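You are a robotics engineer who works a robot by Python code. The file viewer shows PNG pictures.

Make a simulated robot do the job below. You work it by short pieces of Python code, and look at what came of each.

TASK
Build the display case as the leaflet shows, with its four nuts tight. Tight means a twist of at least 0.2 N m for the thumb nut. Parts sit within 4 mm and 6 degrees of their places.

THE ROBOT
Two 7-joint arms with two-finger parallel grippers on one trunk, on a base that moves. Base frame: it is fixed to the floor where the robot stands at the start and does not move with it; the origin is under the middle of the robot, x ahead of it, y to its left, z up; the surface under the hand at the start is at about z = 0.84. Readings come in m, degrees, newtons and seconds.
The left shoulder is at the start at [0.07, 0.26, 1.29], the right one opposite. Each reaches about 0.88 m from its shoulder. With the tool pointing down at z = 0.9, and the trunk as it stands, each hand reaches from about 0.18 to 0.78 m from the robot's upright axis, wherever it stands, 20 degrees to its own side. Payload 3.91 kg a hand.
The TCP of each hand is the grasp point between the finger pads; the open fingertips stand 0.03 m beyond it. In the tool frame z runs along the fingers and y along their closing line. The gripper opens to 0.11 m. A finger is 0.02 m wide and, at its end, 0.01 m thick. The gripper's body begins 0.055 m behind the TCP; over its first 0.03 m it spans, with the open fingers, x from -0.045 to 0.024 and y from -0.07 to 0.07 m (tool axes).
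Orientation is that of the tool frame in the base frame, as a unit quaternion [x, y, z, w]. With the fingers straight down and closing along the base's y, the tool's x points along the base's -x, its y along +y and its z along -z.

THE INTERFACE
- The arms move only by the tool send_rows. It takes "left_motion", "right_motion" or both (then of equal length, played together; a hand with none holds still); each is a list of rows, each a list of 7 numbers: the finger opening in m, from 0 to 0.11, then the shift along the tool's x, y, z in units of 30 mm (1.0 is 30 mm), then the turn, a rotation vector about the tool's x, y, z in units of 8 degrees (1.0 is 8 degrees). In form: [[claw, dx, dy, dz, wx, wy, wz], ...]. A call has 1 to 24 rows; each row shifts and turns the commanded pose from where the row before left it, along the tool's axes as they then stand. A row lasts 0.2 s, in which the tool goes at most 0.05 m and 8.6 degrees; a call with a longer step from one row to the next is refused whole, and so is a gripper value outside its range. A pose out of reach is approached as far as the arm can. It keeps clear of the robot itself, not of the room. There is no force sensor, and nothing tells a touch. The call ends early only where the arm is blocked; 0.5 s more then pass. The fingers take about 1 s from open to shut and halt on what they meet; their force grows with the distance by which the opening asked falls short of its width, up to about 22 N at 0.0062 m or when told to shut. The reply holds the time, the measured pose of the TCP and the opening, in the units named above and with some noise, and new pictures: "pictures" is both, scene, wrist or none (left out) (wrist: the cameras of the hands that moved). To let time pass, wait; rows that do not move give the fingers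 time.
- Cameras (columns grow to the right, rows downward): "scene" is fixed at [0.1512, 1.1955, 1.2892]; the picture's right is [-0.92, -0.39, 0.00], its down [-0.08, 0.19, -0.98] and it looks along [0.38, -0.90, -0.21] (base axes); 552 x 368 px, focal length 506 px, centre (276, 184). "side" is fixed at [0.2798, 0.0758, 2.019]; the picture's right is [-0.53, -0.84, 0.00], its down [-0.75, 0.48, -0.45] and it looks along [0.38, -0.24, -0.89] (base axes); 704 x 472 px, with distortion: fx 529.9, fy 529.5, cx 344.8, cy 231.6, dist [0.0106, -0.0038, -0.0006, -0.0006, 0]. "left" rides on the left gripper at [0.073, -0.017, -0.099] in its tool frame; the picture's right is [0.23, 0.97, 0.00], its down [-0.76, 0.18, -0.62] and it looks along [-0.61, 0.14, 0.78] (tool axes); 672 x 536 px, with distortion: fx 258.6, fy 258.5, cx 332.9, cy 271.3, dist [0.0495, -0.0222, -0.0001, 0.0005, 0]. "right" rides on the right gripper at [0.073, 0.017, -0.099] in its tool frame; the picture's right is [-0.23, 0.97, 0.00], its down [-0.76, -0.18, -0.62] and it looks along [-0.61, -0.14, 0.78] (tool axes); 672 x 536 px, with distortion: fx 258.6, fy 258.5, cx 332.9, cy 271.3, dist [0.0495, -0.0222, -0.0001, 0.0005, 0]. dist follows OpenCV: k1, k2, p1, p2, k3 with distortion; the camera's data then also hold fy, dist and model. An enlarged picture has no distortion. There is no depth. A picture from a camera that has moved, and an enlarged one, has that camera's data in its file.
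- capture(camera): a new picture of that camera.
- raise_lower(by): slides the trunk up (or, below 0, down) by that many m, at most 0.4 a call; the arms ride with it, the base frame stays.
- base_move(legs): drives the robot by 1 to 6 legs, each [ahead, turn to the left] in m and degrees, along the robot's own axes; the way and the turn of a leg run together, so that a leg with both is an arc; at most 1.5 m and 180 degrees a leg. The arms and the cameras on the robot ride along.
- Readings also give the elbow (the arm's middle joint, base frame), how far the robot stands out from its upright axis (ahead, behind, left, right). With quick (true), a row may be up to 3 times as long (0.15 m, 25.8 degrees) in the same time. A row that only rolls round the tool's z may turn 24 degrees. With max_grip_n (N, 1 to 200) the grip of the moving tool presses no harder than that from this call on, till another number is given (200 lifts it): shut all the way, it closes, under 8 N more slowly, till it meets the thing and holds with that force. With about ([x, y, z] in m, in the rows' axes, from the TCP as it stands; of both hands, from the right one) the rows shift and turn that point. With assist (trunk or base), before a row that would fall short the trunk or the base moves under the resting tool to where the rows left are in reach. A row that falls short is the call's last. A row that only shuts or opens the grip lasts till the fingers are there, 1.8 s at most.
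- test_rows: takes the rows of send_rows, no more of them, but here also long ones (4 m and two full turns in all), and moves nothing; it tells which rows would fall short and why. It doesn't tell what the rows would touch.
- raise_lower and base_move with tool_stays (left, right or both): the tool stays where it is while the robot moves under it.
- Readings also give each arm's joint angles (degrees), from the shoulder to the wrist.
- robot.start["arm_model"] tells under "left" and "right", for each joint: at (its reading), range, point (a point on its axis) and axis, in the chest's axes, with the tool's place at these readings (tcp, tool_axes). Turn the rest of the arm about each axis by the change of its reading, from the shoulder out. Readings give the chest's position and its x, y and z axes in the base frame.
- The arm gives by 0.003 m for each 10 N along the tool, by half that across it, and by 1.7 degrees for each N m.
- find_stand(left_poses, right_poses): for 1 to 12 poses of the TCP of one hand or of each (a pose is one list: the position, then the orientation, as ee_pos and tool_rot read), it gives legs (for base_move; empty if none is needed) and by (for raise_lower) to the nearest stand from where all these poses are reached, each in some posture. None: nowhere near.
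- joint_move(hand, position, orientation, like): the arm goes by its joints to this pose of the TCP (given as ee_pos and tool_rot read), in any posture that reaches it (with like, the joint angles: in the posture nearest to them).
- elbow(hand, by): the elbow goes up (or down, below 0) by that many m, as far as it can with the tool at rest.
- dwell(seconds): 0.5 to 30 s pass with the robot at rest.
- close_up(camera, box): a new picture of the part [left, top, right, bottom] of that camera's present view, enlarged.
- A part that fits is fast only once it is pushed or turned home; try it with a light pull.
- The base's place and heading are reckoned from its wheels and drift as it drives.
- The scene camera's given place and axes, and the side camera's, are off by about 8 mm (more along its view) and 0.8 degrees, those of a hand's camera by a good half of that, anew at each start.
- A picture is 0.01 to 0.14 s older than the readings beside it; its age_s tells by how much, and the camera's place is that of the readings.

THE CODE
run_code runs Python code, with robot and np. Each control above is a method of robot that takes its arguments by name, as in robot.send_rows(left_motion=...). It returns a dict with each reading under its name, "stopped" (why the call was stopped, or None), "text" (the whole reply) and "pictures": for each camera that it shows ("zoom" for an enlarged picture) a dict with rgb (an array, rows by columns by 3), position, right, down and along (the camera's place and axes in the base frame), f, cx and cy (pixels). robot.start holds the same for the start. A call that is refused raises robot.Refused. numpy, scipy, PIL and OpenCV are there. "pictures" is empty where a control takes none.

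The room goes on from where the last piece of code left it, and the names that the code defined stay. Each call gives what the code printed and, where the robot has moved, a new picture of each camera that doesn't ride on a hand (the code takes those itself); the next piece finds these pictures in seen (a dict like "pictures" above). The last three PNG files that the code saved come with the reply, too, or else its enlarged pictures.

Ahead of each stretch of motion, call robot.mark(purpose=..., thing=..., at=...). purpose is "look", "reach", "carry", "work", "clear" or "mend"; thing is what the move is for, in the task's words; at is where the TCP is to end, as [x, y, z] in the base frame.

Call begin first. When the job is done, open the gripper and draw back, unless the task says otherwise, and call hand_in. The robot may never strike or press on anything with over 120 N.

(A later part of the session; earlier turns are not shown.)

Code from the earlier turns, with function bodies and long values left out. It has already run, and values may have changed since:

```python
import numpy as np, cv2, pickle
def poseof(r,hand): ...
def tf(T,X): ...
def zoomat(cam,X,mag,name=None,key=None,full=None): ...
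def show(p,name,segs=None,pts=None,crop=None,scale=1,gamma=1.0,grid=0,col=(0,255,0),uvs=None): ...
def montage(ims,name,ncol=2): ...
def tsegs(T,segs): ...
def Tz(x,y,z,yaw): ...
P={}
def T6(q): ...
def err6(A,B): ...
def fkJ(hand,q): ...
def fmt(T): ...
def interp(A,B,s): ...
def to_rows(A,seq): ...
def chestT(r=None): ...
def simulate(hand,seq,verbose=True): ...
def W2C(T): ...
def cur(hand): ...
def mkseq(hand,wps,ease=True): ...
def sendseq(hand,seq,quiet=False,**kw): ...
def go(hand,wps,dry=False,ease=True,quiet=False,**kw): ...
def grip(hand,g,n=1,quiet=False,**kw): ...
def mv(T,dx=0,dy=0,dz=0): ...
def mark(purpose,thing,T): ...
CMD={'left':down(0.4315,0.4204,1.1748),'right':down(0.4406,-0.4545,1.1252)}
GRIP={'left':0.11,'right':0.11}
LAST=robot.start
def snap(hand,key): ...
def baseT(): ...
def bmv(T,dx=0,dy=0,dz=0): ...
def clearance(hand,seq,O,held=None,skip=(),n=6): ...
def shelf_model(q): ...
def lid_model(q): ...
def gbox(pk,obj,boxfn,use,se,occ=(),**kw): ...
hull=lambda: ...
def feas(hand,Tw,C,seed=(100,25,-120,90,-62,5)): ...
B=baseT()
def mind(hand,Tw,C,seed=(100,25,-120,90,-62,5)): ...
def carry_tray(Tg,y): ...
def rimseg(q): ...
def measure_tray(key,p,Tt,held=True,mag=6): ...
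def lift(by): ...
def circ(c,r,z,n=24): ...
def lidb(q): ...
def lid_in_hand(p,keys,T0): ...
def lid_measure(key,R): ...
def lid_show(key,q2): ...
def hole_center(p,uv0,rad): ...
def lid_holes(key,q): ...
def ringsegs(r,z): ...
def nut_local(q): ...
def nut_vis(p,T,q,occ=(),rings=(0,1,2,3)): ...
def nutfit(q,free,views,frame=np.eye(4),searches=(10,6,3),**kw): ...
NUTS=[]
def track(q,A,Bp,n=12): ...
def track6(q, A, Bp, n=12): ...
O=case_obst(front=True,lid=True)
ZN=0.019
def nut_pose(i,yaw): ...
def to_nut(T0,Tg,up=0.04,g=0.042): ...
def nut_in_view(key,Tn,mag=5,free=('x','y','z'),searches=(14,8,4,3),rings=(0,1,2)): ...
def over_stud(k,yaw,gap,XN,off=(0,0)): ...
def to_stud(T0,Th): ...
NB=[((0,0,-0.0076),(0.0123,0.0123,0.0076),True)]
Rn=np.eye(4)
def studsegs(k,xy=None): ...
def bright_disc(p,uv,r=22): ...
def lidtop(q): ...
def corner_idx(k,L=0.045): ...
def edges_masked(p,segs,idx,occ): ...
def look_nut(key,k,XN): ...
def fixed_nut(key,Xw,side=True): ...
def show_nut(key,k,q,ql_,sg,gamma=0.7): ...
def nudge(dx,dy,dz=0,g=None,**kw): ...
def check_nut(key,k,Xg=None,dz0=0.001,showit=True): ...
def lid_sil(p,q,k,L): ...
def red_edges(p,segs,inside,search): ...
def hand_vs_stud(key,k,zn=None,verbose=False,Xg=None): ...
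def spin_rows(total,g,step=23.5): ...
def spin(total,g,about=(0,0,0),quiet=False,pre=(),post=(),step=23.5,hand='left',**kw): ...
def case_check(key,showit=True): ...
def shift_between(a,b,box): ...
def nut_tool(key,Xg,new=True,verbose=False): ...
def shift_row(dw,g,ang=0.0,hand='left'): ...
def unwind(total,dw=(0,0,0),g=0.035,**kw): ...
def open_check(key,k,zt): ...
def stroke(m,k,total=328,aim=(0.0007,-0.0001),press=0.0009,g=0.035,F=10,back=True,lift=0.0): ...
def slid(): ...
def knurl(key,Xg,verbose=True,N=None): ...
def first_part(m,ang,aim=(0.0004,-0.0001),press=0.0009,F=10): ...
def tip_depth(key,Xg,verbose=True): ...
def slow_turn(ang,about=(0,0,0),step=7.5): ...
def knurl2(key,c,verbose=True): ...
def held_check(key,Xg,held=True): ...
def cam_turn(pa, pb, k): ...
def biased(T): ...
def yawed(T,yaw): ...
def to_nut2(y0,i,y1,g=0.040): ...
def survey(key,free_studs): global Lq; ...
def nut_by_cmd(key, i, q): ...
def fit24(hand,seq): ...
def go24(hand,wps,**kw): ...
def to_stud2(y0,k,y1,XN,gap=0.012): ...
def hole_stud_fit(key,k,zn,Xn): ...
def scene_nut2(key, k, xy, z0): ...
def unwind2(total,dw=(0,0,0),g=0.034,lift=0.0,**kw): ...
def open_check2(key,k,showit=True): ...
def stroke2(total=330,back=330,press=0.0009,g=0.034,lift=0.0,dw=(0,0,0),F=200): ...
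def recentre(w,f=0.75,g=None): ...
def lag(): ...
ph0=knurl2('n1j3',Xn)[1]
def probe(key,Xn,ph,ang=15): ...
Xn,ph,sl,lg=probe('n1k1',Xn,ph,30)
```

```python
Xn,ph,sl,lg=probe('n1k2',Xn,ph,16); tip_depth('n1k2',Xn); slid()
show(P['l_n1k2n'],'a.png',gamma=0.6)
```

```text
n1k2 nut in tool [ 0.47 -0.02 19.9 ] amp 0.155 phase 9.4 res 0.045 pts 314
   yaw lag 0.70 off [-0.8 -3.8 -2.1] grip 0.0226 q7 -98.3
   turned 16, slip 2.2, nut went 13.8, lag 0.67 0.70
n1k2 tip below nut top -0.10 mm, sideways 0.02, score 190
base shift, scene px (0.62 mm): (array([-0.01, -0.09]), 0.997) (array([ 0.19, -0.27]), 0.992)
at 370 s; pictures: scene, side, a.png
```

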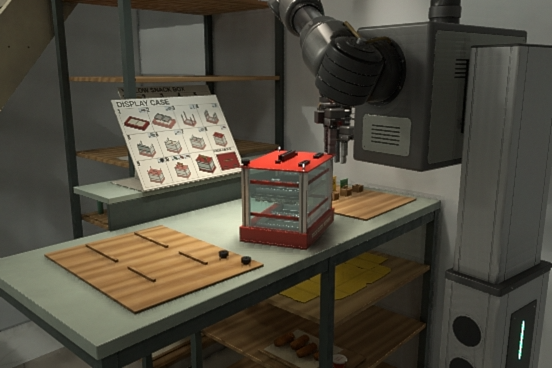

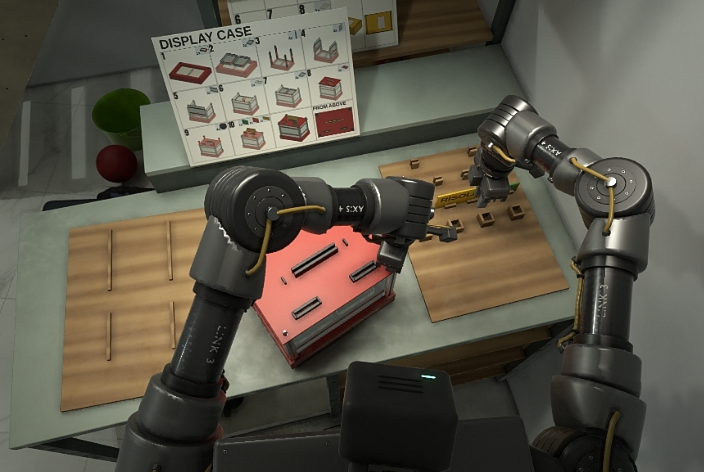

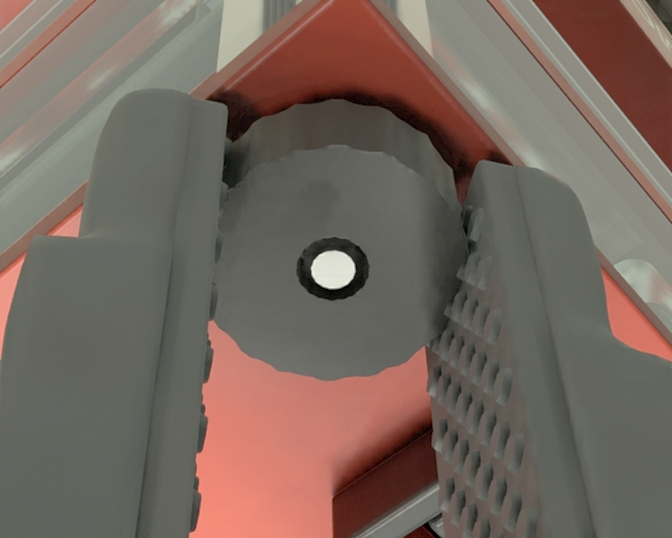

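```python
Xn,ph,sl,lg=probe('n1k3',Xn,ph,12); slid()
def let_go(key,k,g=0.034):
    pa=snap('left','l_'+key+'a'); l0=lag(); q0=LAST['left_joint angles'][6]
    mark('clear','thumb nut',mv(cur('left'),dz=0.035)); grip('left',g,quiet=True)
    pb=snap('left','l_'+key+'b'); l1=lag(); sb=cam_turn(pa,pb,k)
    print('spring-back: joints %.2f pose %.2f q7 %.2f picture %.2f deg'%(l0[0]-l1[0],l0[1]-l1[1],q0-LAST['left_joint angles'][6],sb)); montage([show(pa,None),show(pb,None)],'a.png')
let_go('n1r','FR'); Xn,ph2=held_check('n1r',Xn,held=False); slid(); print(fmt(cur('left')))
```

```text
n1k3 nut in tool [ 0.11  0.02 19.9 ] amp 0.148 phase 5.7 res 0.042 pts 313
   yaw lag 0.43 off [-1.1 -4.2 -2.2] grip 0.0228 q7 -111.2
   turned 12, slip 3.7, nut went 8.3, lag 0.54 0.43
base shift, scene px (0.62 mm): (array([-0.02, -0.08]), 0.997) (array([ 0.22, -0.23]), 0.992)
hand moved mm [ 0.26 -0.71 -0.48] deg [0.33 0.   0.38] pts 98 res 0.08
spring-back: joints 0.47 pose 0.25 q7 0.20 picture 0.38 deg
n1r nut in tool [ 0.16  0.79 19.9 ] amp 0.130 phase 6.3 res 0.060 pts 464
   yaw lag 0.18 off [-0.5 -4.2 -0.7] grip 0.0339 q7 -111.4
base shift, scene px (0.62 mm): (array([ 0.01, -0.09]), 0.997) (array([ 0.23, -0.21]), 0.991)
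[ 0.5827 -0.2339  1.0858] ypr [25. -0.  0.]
at 371 s; pictures: scene, side, a.png
```

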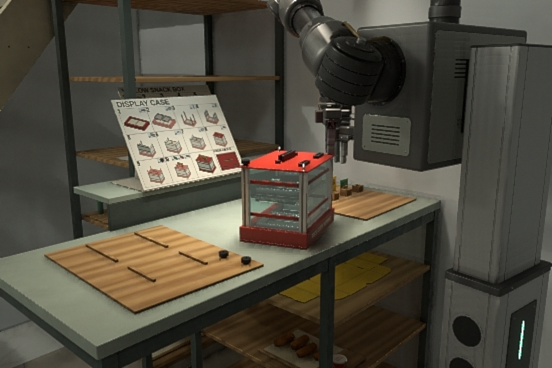

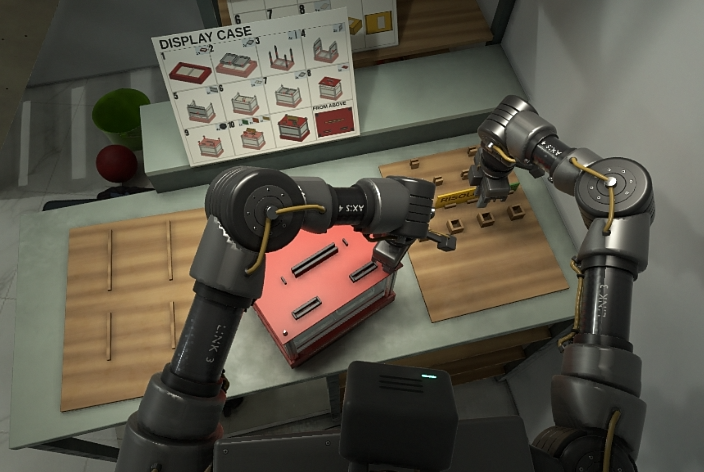

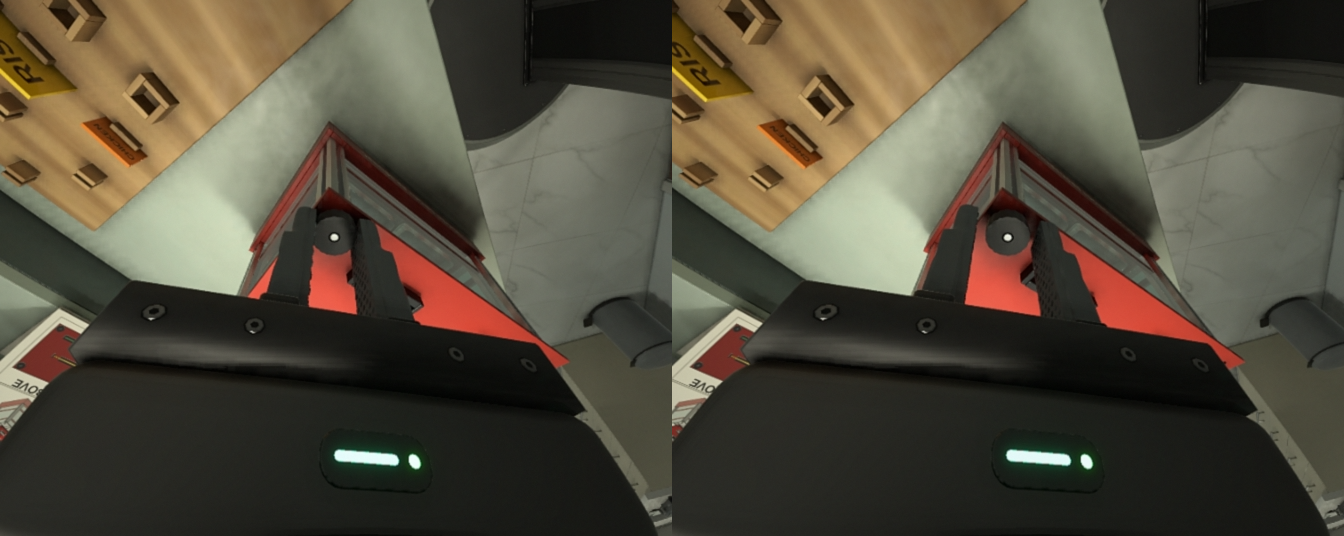

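```python
mark('work','thumb nut',cur('left'))
spin(0,0.0,pre=[[0.034,0.0001/0.03,0.0006/0.03,0,0,0,0],[0.0,0,0,0,0,0,0]],quiet=True)
Xn,ph=held_check('n1s0',Xn)
Xn,ph,sl,lg=probe('n1s1',Xn,ph,15)
if sl<11: Xn,ph,sl,lg=probe('n1s2',Xn,ph,15)
slid(); show(P['l_n1s1n'],'a.png',gamma=0.6)
```

```text
n1s0 nut in tool [-0.04 -0.07 19.9 ] amp 0.147 phase 5.4 res 0.044 pts 320
   yaw lag 0.18 off [-1.6 -4.5 -0.2] grip 0.0232 q7 -111.2
n1s1 nut in tool [-0.   -0.04 19.9 ] amp 0.144 phase 10.9 res 0.041 pts 333
   yaw lag 0.22 off [-1.5 -4.5 -0.1] grip 0.0242 q7 -125.6
   turned 15, slip 14.5, nut went 0.5, lag 0.20 0.22
base shift, scene px (0.62 mm): (array([ 0.  , -0.15]), 0.997) (array([ 0.13, -0.11]), 0.987)
at 374 s; pictures: scene, side, a.png
```

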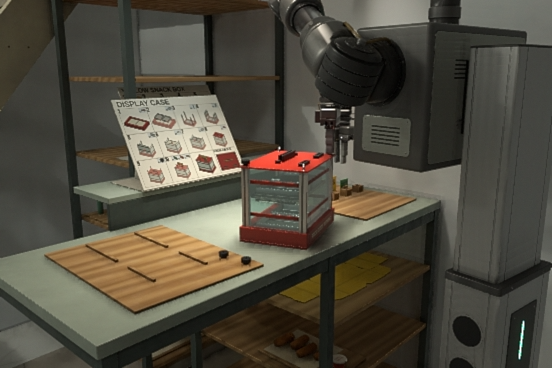

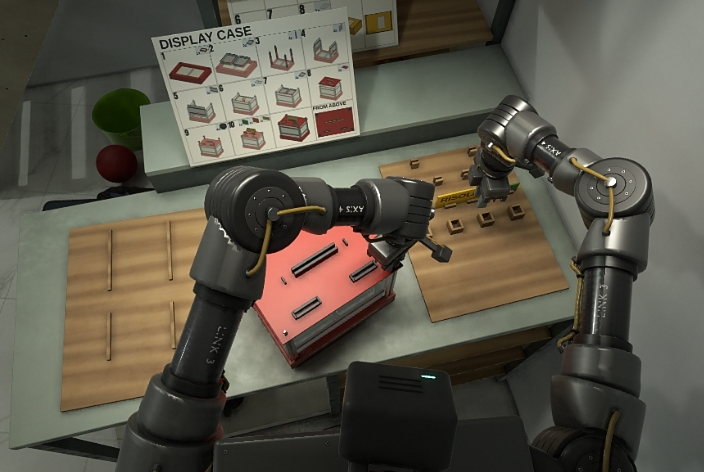

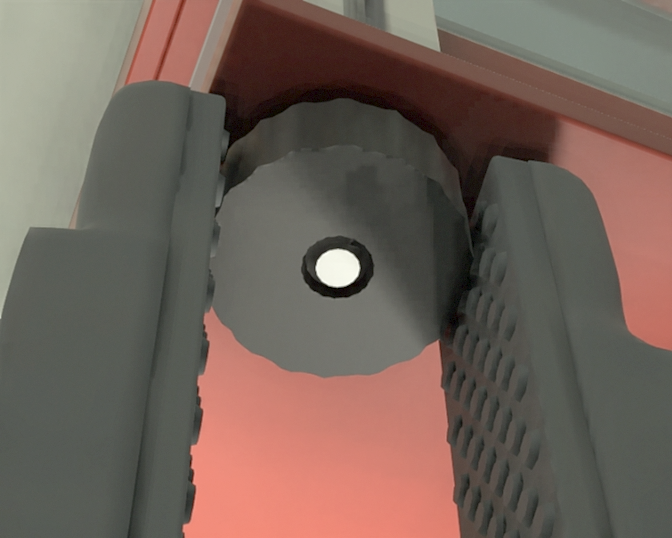

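```python
O['nutFR']=(B,(-0.08,-0.125,0.172),(0.0115,0.0115,0.008))
mark('clear','thumb nut',mv(cur('left'),dz=0.035)); grip('left',0.034,quiet=True)
def to_nut2(y0,i,y1,g=0.040,up=0.042):
    T0=cur('left'); Tg=biased(nut_pose(i,y1)); top=T0[2,3]+up; Tv=Tg.copy(); Tv[2,3]=top
    L1=np.linalg.norm(Tv[:2,3]-T0[:2,3]); L2=top-Tg[2,3]-0.045; f=L1/(L1+L2)
    return [dict(T=mv(T0,dz=up),v=0.025,b=0.02),dict(T=yawed(Tv,y0+(y1-y0)*f),v=0.04,b=0.05,g=g),dict(T=mv(Tg,dz=0.045),v=0.04,b=0.01),dict(T=mv(Tg,dz=0.022),v=0.016)],Tg
wps,Tg=to_nut2(10,2,160); seq=fit24('left',mkseq('left',wps)); simulate('left',seq); clearance('left',seq,O,n=12,skip=[(a,b) for a in('tip1','tip-1') for b in('table','lid')]); print(len(seq))
```

```text
rows 27 -> 24, max step 0.035 m 8.4 deg
sim: rows 24 worst 0.0 end q [  98.   45. -134.  121.  -54.  -13.  -13.] min elbow ty 0.191
closest: [('tip-1', 'nutFR', 1, 0), ('tip1', 'hold-1', 4, 0), ('tip1', 'nutFR', 8, 0), ('tip-1', 'studFR', 11, 0), ('tip1', 'studFR', 18, 0), ('tip-1', 'postFR', 18, 0), ('tip1', 'paneF', 20, 0), ('tip1', 'postFR', 20, 0), ('tip-1', 'pane-1', 22, 0), ('fin-1', 'nutFR', 24, 0), ('fin1', 'nutFR', 25, 0), ('fin-1', 'studFR', 26, 0)]
24
at 375 s; pictures: scene, side
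```

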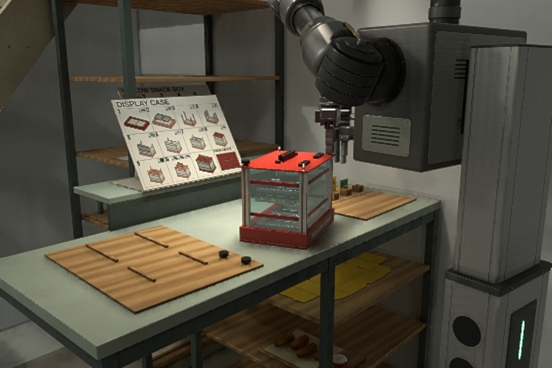

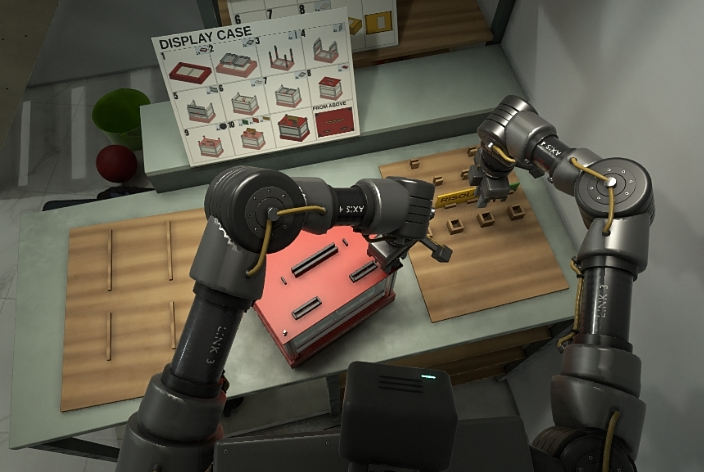

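```python
mark('reach','thumb nut',Tg); sendseq('left',seq)
n=NUTS[2]; p,z,q,X=nut_in_view('l_n2a',Tz(n['x'],n['y'],n['z'],0),free=('x','y')); X=nut_by_cmd('l_n2a',2,q)
assert np.hypot(X[0],X[1])<0.006
ims=survey('sv2',('BR','FL'))
Tg=cur('left')@Tz(X[0],X[1],X[2]-ZN,0)
go('left',[dict(T=Tg@Tz(0,0,-0.012,0),v=0.009,b=0.004),dict(T=Tg,v=0.008)])
p,z,q,X=nut_in_view('l_n2b',T6(q),free=('x','y')); X=nut_by_cmd('l_n2b',2,q)
montage([show(z,None,segs=tsegs(T6(q),nut_local(q)),gamma=0.7),np.hstack(ims[:2]),show(zoomat('scene',tf(B,[0,0.0,0.15]),5),None,scale=1.2),np.hstack(ims[2:])],'a.png')
```

```text
t=380.4 left at [0.7209 0.1653 0.9013] ypr [159.97   0.25   0.07] | off cmd mm [-2.6 -4.  -3.4] deg [ 0.15  0.21 -0.03] grip 0.0393
   q [92.1, 48.0, -123.2, 120.7, -61.5, -14.0, -13.1] elbow(t) [0.608 0.591 1.282] chest z 1.2894
{'x': 0.7223, 'y': 0.1668}
   [('l_n2az', 187, 0.61)]
nut top in tool mm [ 1.1  -0.69 37.14]
nut top in tool (height by command) [-0.18 -0.36 39.65]
{'x': -0.0001, 'y': -0.0001, 'yaw': 0.0586}
   [('s_sv2FR', 61, 0.06), ('s_sv2BR', 94, 0.26), ('s_sv2BL', 62, 2.4), ('s_sv2FL', 101, 0.15)]
BR [ 0.0799 -0.125 ]
FL [-0.0803  0.125 ]
t=381.5 left at [0.7214 0.1658 0.8824] ypr [159.97   0.23  -0.04] | off cmd mm [-2.  -3.9 -1.7] deg [ 0.04  0.23 -0.03] grip 0.0393
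   q [89.2, 47.6, -123.4, 118.4, -59.6, -15.6, -15.1] elbow(t) [0.607 0.588 1.269] chest z 1.2894
{'x': 0.7223, 'y': 0.1661}
   [('l_n2bz', 194, 0.58)]
nut top in tool mm [ 0.95 -0.07 17.71]
nut top in tool (height by command) [-0.07  0.2  19.43]
at 382 s; pictures: scene, side, a.png
```

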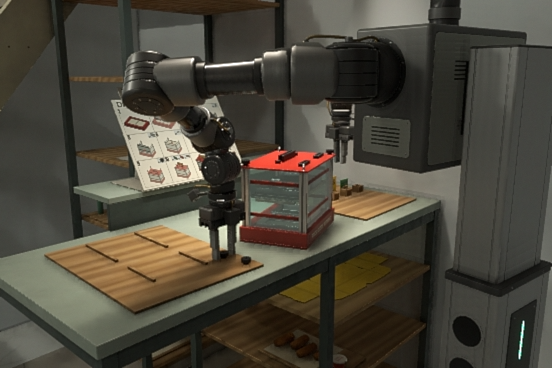

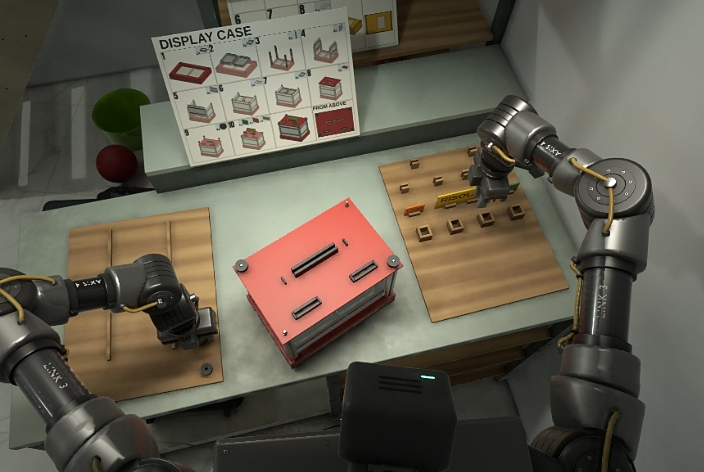

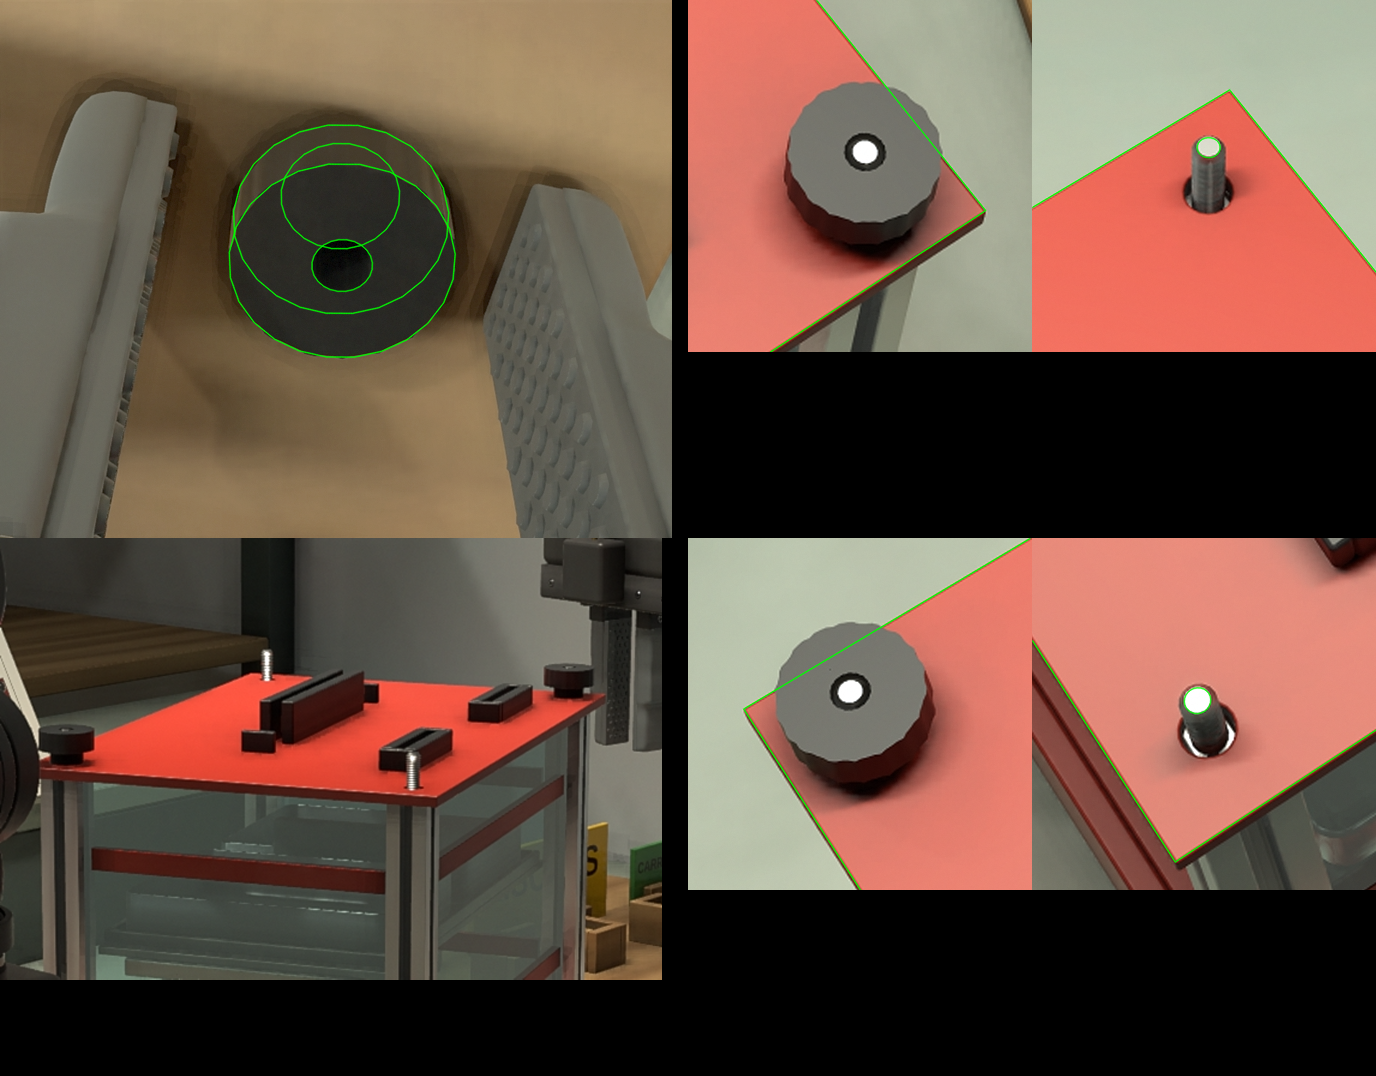

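```python
grip('left',0.0,max_grip_n=12)
p,z,q,X=nut_in_view('l_n2c',T6(q),free=('x','y'),searches=(8,4,3)); Xb=nut_by_cmd('l_n2c',2,q); XN=(X+Xb)/2; print(XN)
wps,Th=to_stud2(160,'BR',320,XN); Rn[:3,3]=XN; seq=fit24('left',mkseq('left',wps)); print(len(seq)); simulate('left',seq)
clearance('left',seq,O,held=(Rn,NB,0.024),n=8,skip=[(a,'table') for a in('tip1','tip-1','held0')])
sub=seq if len(seq)<=24 else [seq[i] for i in np.linspace(0,len(seq)-1,24).round().astype(int)]
print(robot.test_rows(left_motion=to_rows(CMD['left'],sub))['text']); show(z,'a.png',gamma=0.6)
```

```text
t=383.0 left at [0.7211 0.1666 0.8822] ypr [159.97  -0.06  -0.34] | off cmd mm [-2.3 -3.1 -1.9] deg [-0.34  0.06 -0.03] grip 0.0243
   q [89.2, 48.0, -123.3, 118.5, -59.3, -15.9, -15.5] elbow(t) [0.606 0.588 1.269] chest z 1.2894
{'x': 0.7223, 'y': 0.1668}
   [('l_n2cz', 137, 0.47)]
nut top in tool mm [ 0.64 -0.15 17.31]
nut top in tool (height by command) [-0.54  0.16 19.29]
[0.     0.     0.0183]
rows 27 -> 24, max step 0.033 m 8.5 deg
24
sim: rows 24 worst 0.0 end q [ 107.  -14. -115.   47.  -80.   32.  138.] min elbow ty 0.203
closest: [('held0', 'studBR', 12, 23), ('tip-1', 'studBR', 16, 23), ('tip1', 'studBR', 20, 23), ('held0', 'lid', 28, 23), ('held0', 'studBL', 28, 13), ('held0', 'nutBL', 28, 13), ('tip1', 'lid', 32, 23), ('tip1', 'nutBL', 32, 12)]
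every row is in reach
at 383 s; pictures: scene, side, a.png
```

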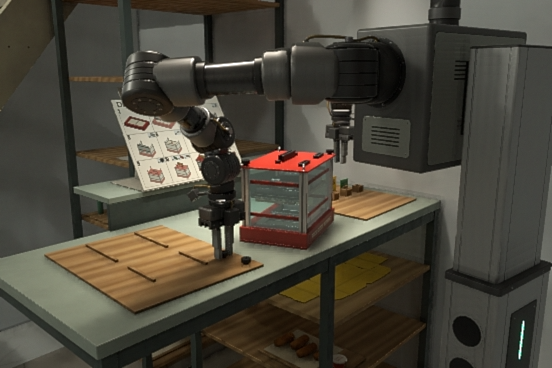

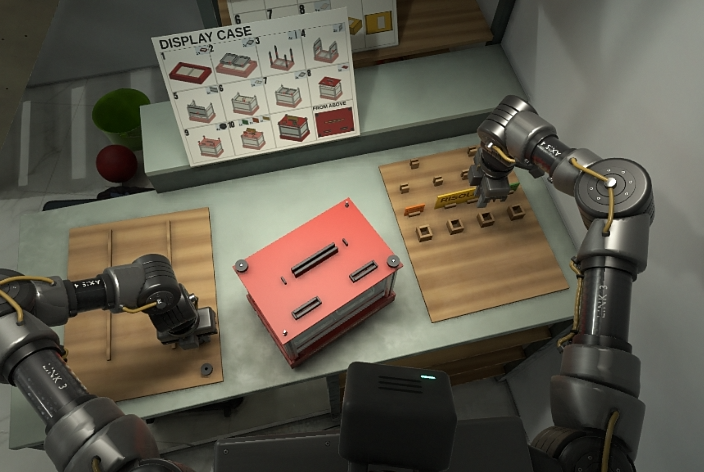

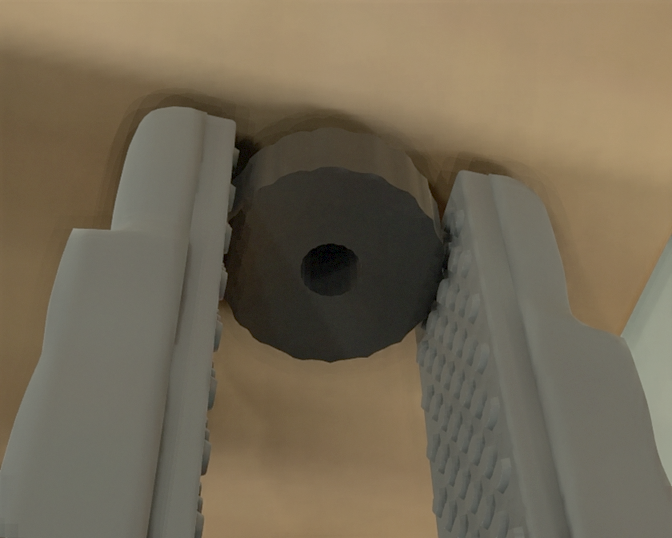

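```python
mark('carry','thumb nut',over_stud('BR',320,-0.011,XN)); sendseq('left',seq)
print(LAST["left joints allow a turn about the tool's z of"])
m=check_nut('n2d','BR',dz0=0.0003); off2,sg=hole_stud_fit('n2d','BR',m['zn'],m['Xn'])
```

```text
t=388.3 left at [ 0.7425 -0.2324  1.1118] ypr [-39.74  -0.07   0.15] | off cmd mm [-0.9 -3.1  1. ] deg [-0.07  0.15  0.26] grip 0.0243
   q [109.8, -13.6, -120.6, 51.9, -73.4, 36.8, 144.2] elbow(t) [0.615 0.203 1.398] chest z 1.2907
[340.0, -30.0]
scene: nut-stud along [-0.94 -0.35] -0.55 mm; top z 0.2091, gap to lid 29.4 mm (score 45)
hand: nut in tool [ 0.06  0.01 18.3 ] nut-stud [0.51 0.67] axis-stud [0.55 0.62] pose corr [-1.02  1.03] edges [[34, 23], [49, 37]] res 0.09
   hand along scene right -0.72; nut top by hand 0.2078
by hole and stud: nut-stud [0.37 0.79] points 47 res 0.32
at 388 s; pictures: scene, side, a.png
```

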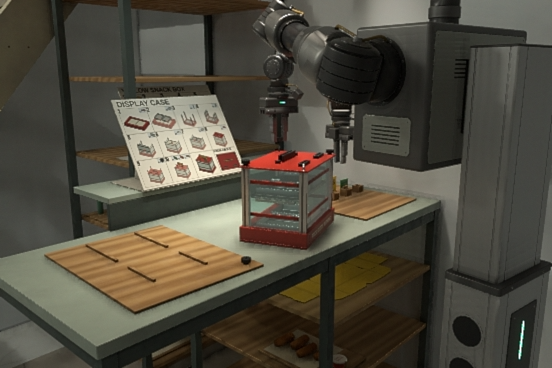

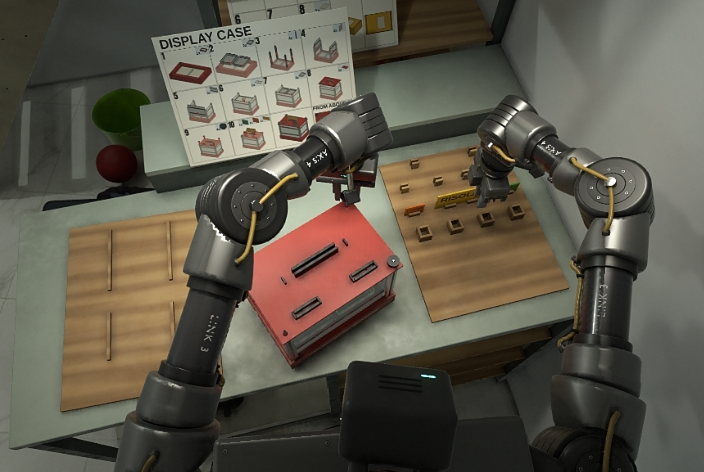

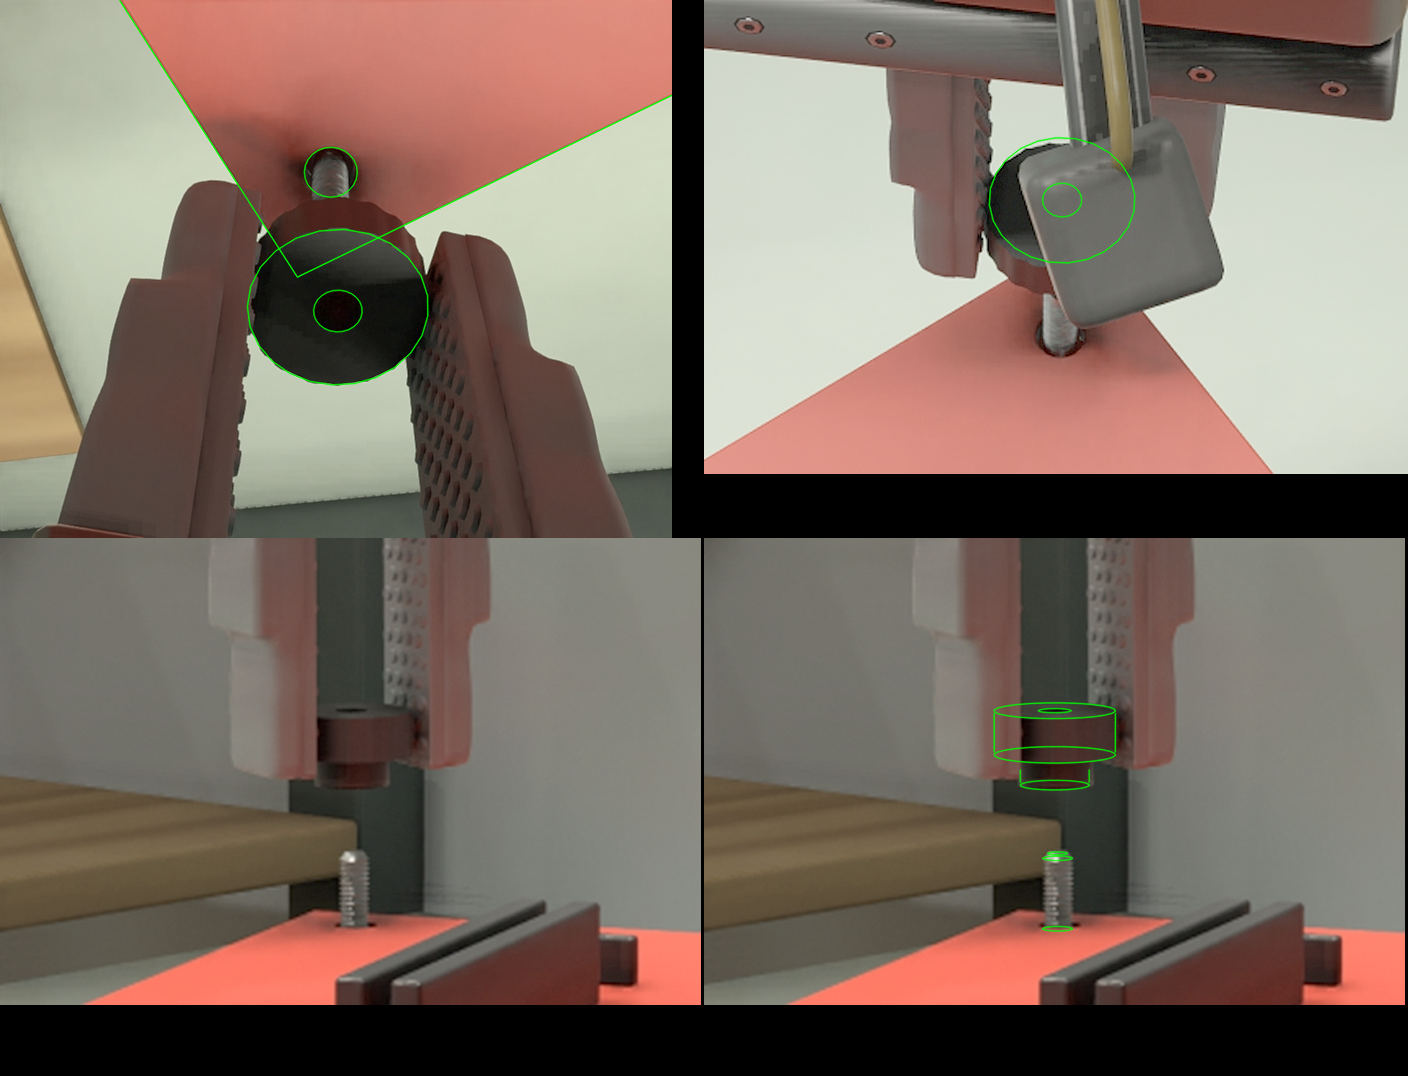

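```python
T0=cur('left'); Tc=yawed(bmv(T0,-0.0004,-0.0006,0),334)
sendseq('left',[(W2C(mv(interp(T0,Tc,s),dz=-d)),0.0) for s,d in((0.4,0.002),(0.85,0.006),(1,0.0095),(1,0.0118))])
m=check_nut('n2e','BR',dz0=0.0008); off2,sg=hole_stud_fit('n2e','BR',m['zn'],m['Xn'])
```

```text
t=389.4 left at [ 0.7409 -0.2327  1.0983] ypr [-25.76   0.03   0.11] | off cmd mm [-2.1 -2.8 -0.7] deg [-0.11  0.03  0.24] grip 0.0243
   q [107.0, -13.6, -117.5, 49.6, -76.2, 33.0, 155.6] elbow(t) [0.62  0.202 1.384] chest z 1.2907
scene: nut-stud along [-0.94 -0.35] 0.43 mm; top z 0.1962, gap to lid 16.5 mm (score 32)
hand: nut in tool [ 0.07  0.01 18.3 ] nut-stud [ 0.48 -0.42] axis-stud [ 0.53 -0.46] pose corr [-1.    1.07] edges [[19, 19], [40, 30]] res 0.08
   hand along scene right -0.30; nut top by hand 0.1946
by hole and stud: nut-stud [ 0.34 -0.46] points 34 res 0.80
at 389 s; pictures: scene, side, a.png
```

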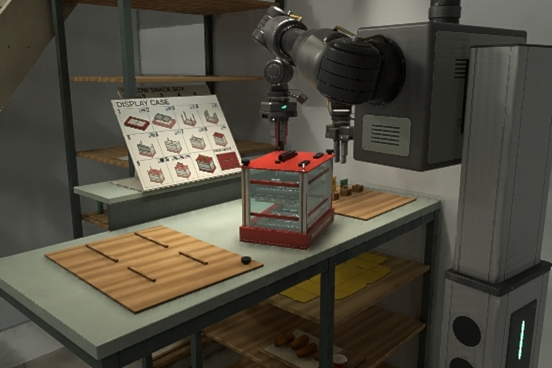

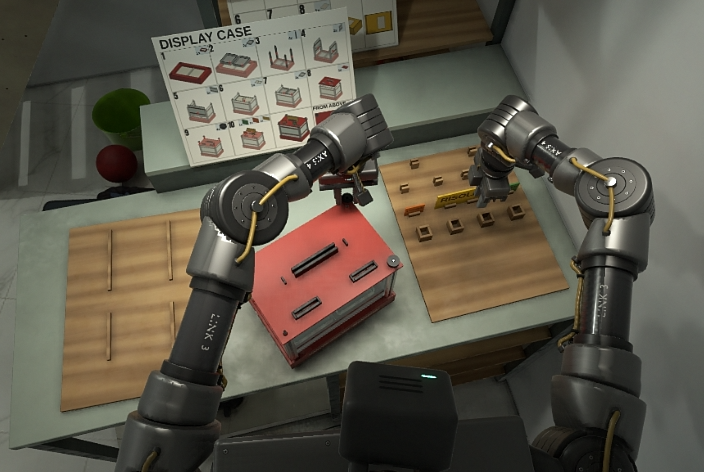

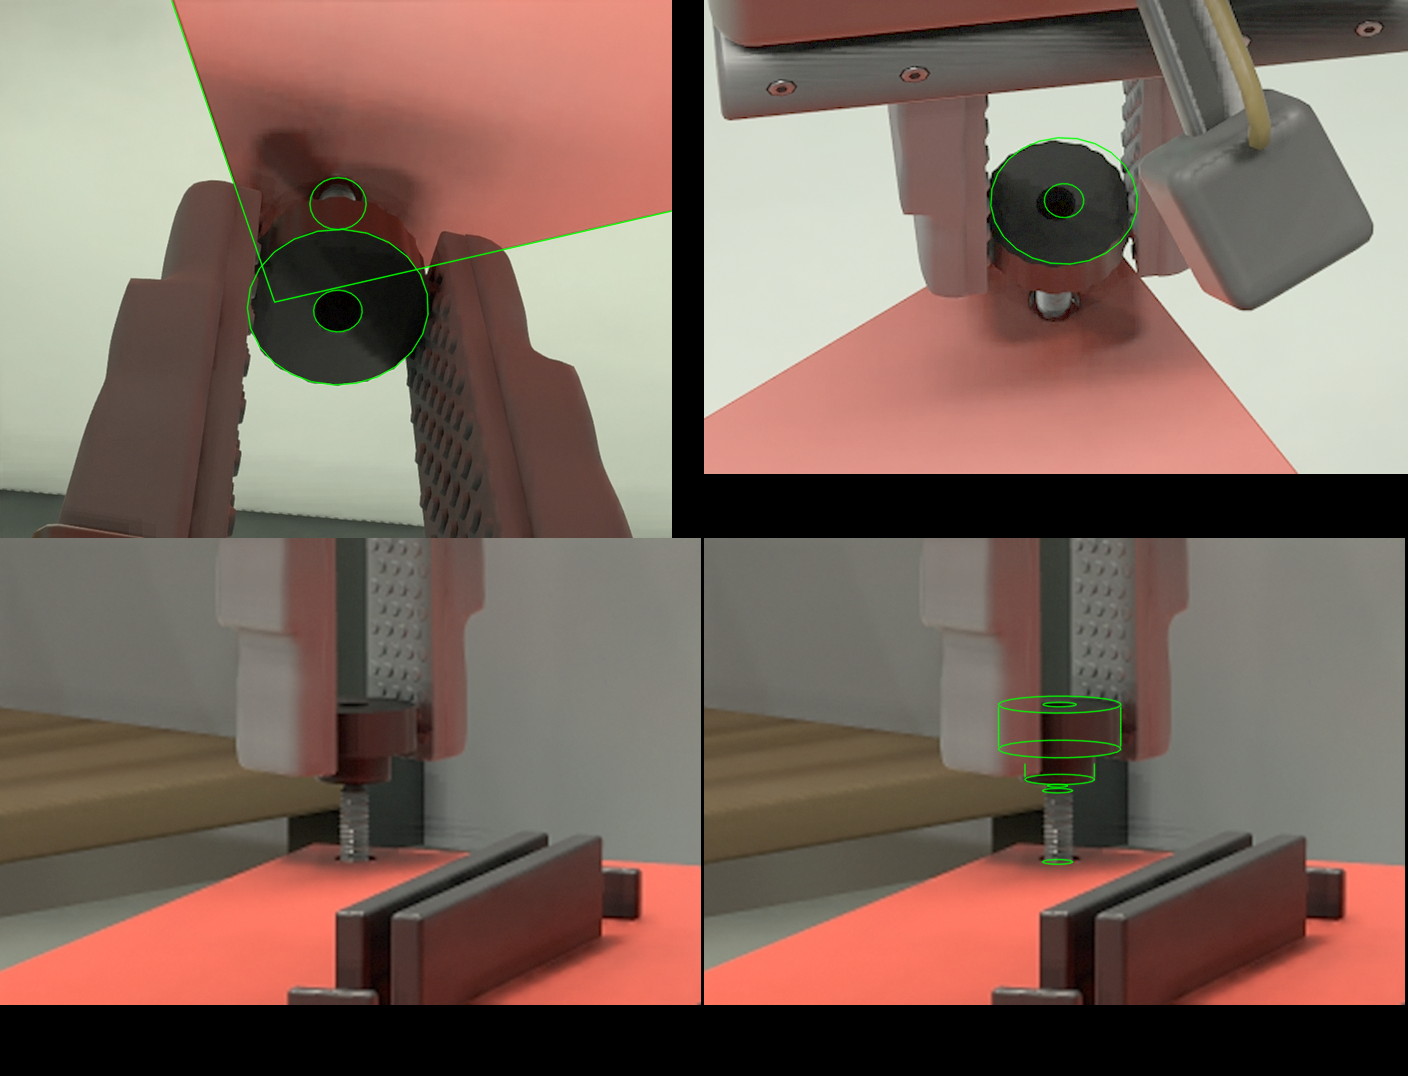

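```python
Tc=bmv(cur('left'),-0.0001,0.0003,0)
sendseq('left',[(W2C(mv(Tc,dz=-d)),0.0) for d in(0.001,0.0025,0.005,0.008,0.011,0.013,0.0143)])
m=check_nut('n2f','BR',dz0=0.0008); Xn,ph=held_check('n2f',m['Xn']); DEPTH=tip_depth('n2f',Xn)
print(LAST["left joints allow a turn about the tool's z of"])
```

```text
t=391.0 left at [ 0.7419 -0.2327  1.0867] ypr [-25.76   0.03   0.11] | off cmd mm [-1.  -3.1  2. ] deg [-0.11  0.03  0.24] grip 0.0243
   q [105.7, -13.4, -117.3, 49.9, -75.6, 31.5, 156.1] elbow(t) [0.621 0.198 1.374] chest z 1.2908
scene: nut-stud along [-0.94 -0.35] 0.37 mm; top z 0.1841, gap to lid 4.4 mm (score 38)
hand: nut in tool [ 0.08 -0.04 18.3 ] nut-stud [-0.07 -0.43] axis-stud [ 0.02 -0.43] pose corr [-0.88 -0.07] edges [[17, 18], [38, 29]] res 0.09
   hand along scene right 0.22; nut top by hand 0.1834
n2f nut in tool [ 0.02  0.04 18.3 ] amp 0.134 phase 8.0 res 0.045 pts 344
   yaw lag 0.24 off [-1.  -3.1  2. ] grip 0.0243 q7 156.1
n2f tip below nut top 3.86 mm, sideways 0.01, score 9
[360.0, -20.0]
at 391 s; pictures: scene, side, a.png
```

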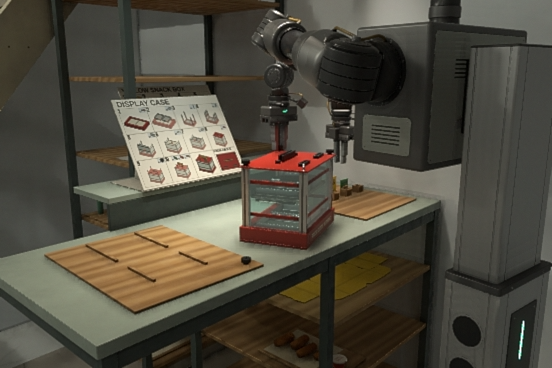

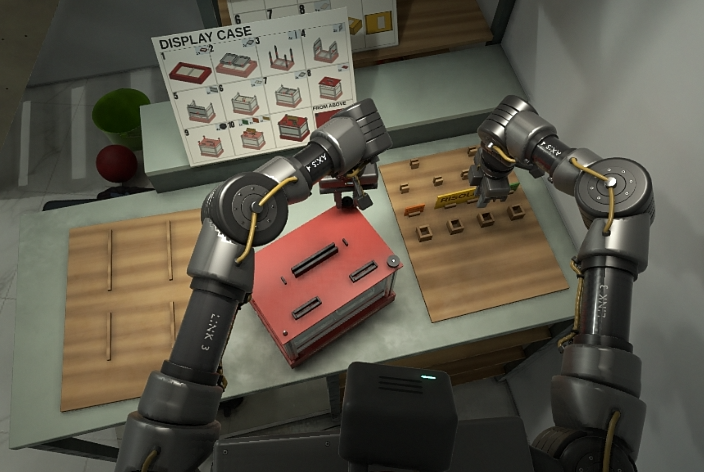

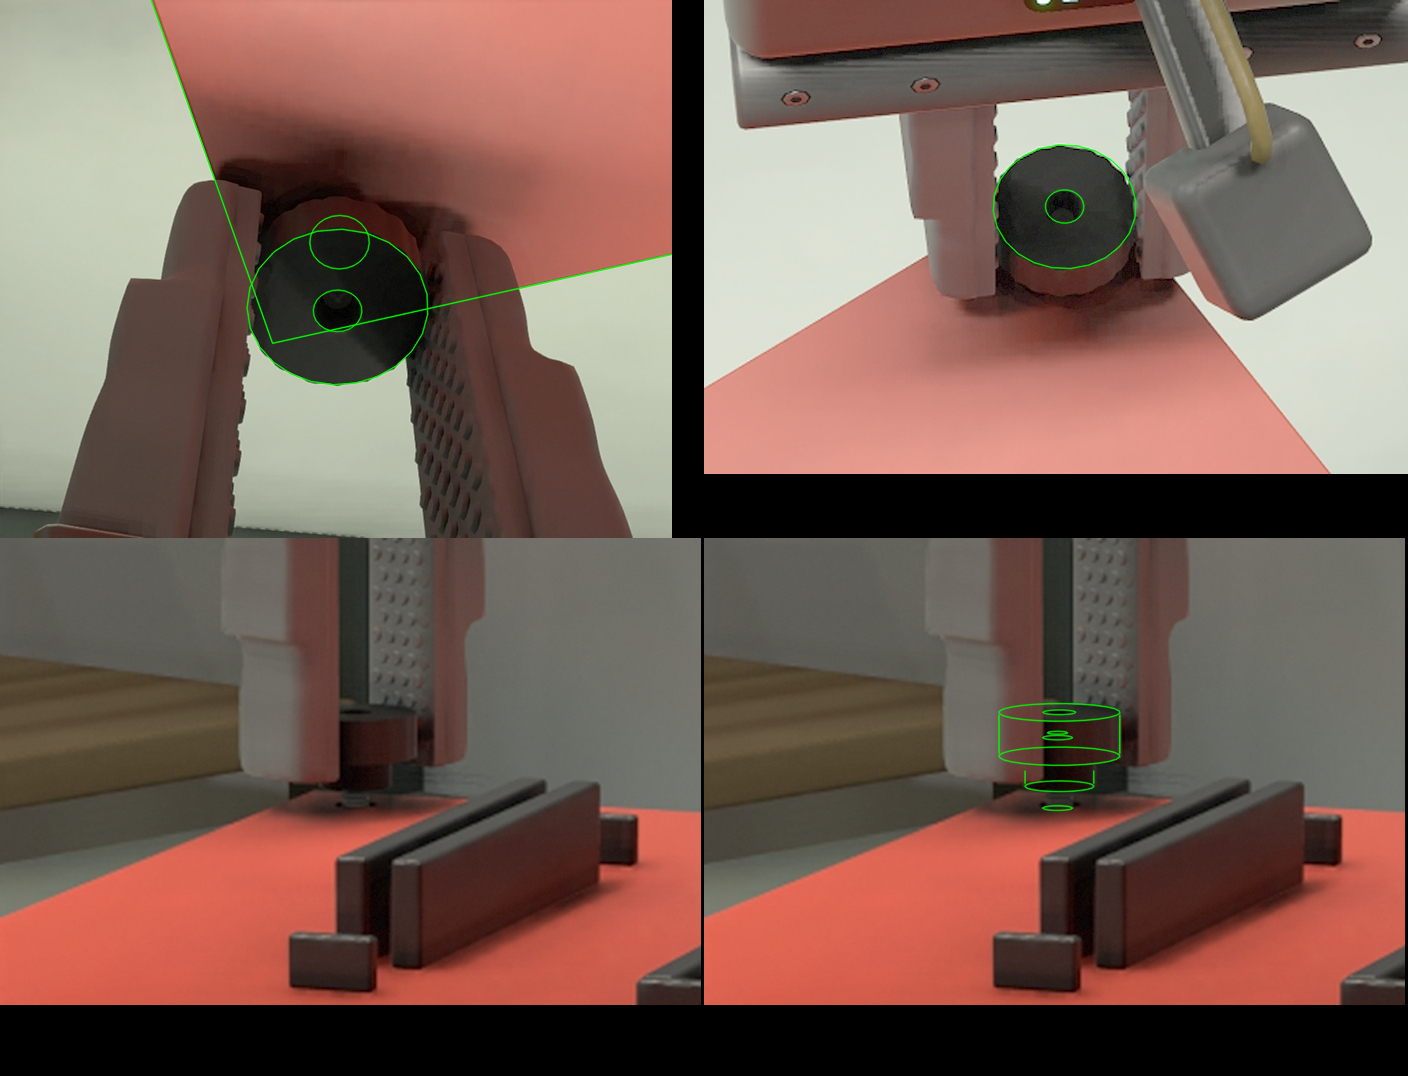

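```python
mark('work','thumb nut',cur('left'))
spin(335,0.0,post=[[0.034,0,0,0,0,0,0]])
unwind2(335,(0,0,0.0014),quiet=False)
ZB=0.0002; DEPTH=0.0029
Xn,w,DEPTH=open_check2('n2g','BR'); slid()
```

```text
t=394.7 left at [ 0.7432 -0.2348  1.0825] ypr [-0.68 -0.11  0.  ] | off cmd mm [ 0.3 -5.2 -2.2] deg [0.   0.11 0.32] grip 0.034
   q [113.6, -15.0, -136.5, 61.3, -50.3, 44.0, -159.7] elbow(t) [0.606 0.202 1.414] chest z 1.291
t=398.5 left at [ 0.741  -0.2321  1.0849] ypr [-25.76   0.34  -0.08] | off cmd mm [-1.9 -2.5 -1.2] deg [-0.08 -0.34  0.24] grip 0.034
   q [105.1, -13.1, -115.9, 50.1, -76.5, 29.8, 155.9] elbow(t) [0.622 0.205 1.371] chest z 1.2914
n2g nut in tool [-0.84 -0.16 17.9 ] amp 0.129 phase 19.6 res 0.057 pts 462
   yaw lag 0.24 off [-1.9 -2.5 -1.2] grip 0.034 q7 155.9
n2g tip below nut top 3.04 mm, sideways 0.01, score 15
   nut from the axis, case frame [ 0.67 -0.53] nut top in tool 17.9
base shift, scene px (0.62 mm): (array([ 0.05, -0.11]), 0.996) (array([0.05, 0.27]), 0.992)
at 399 s; pictures: scene, side, a.png
```

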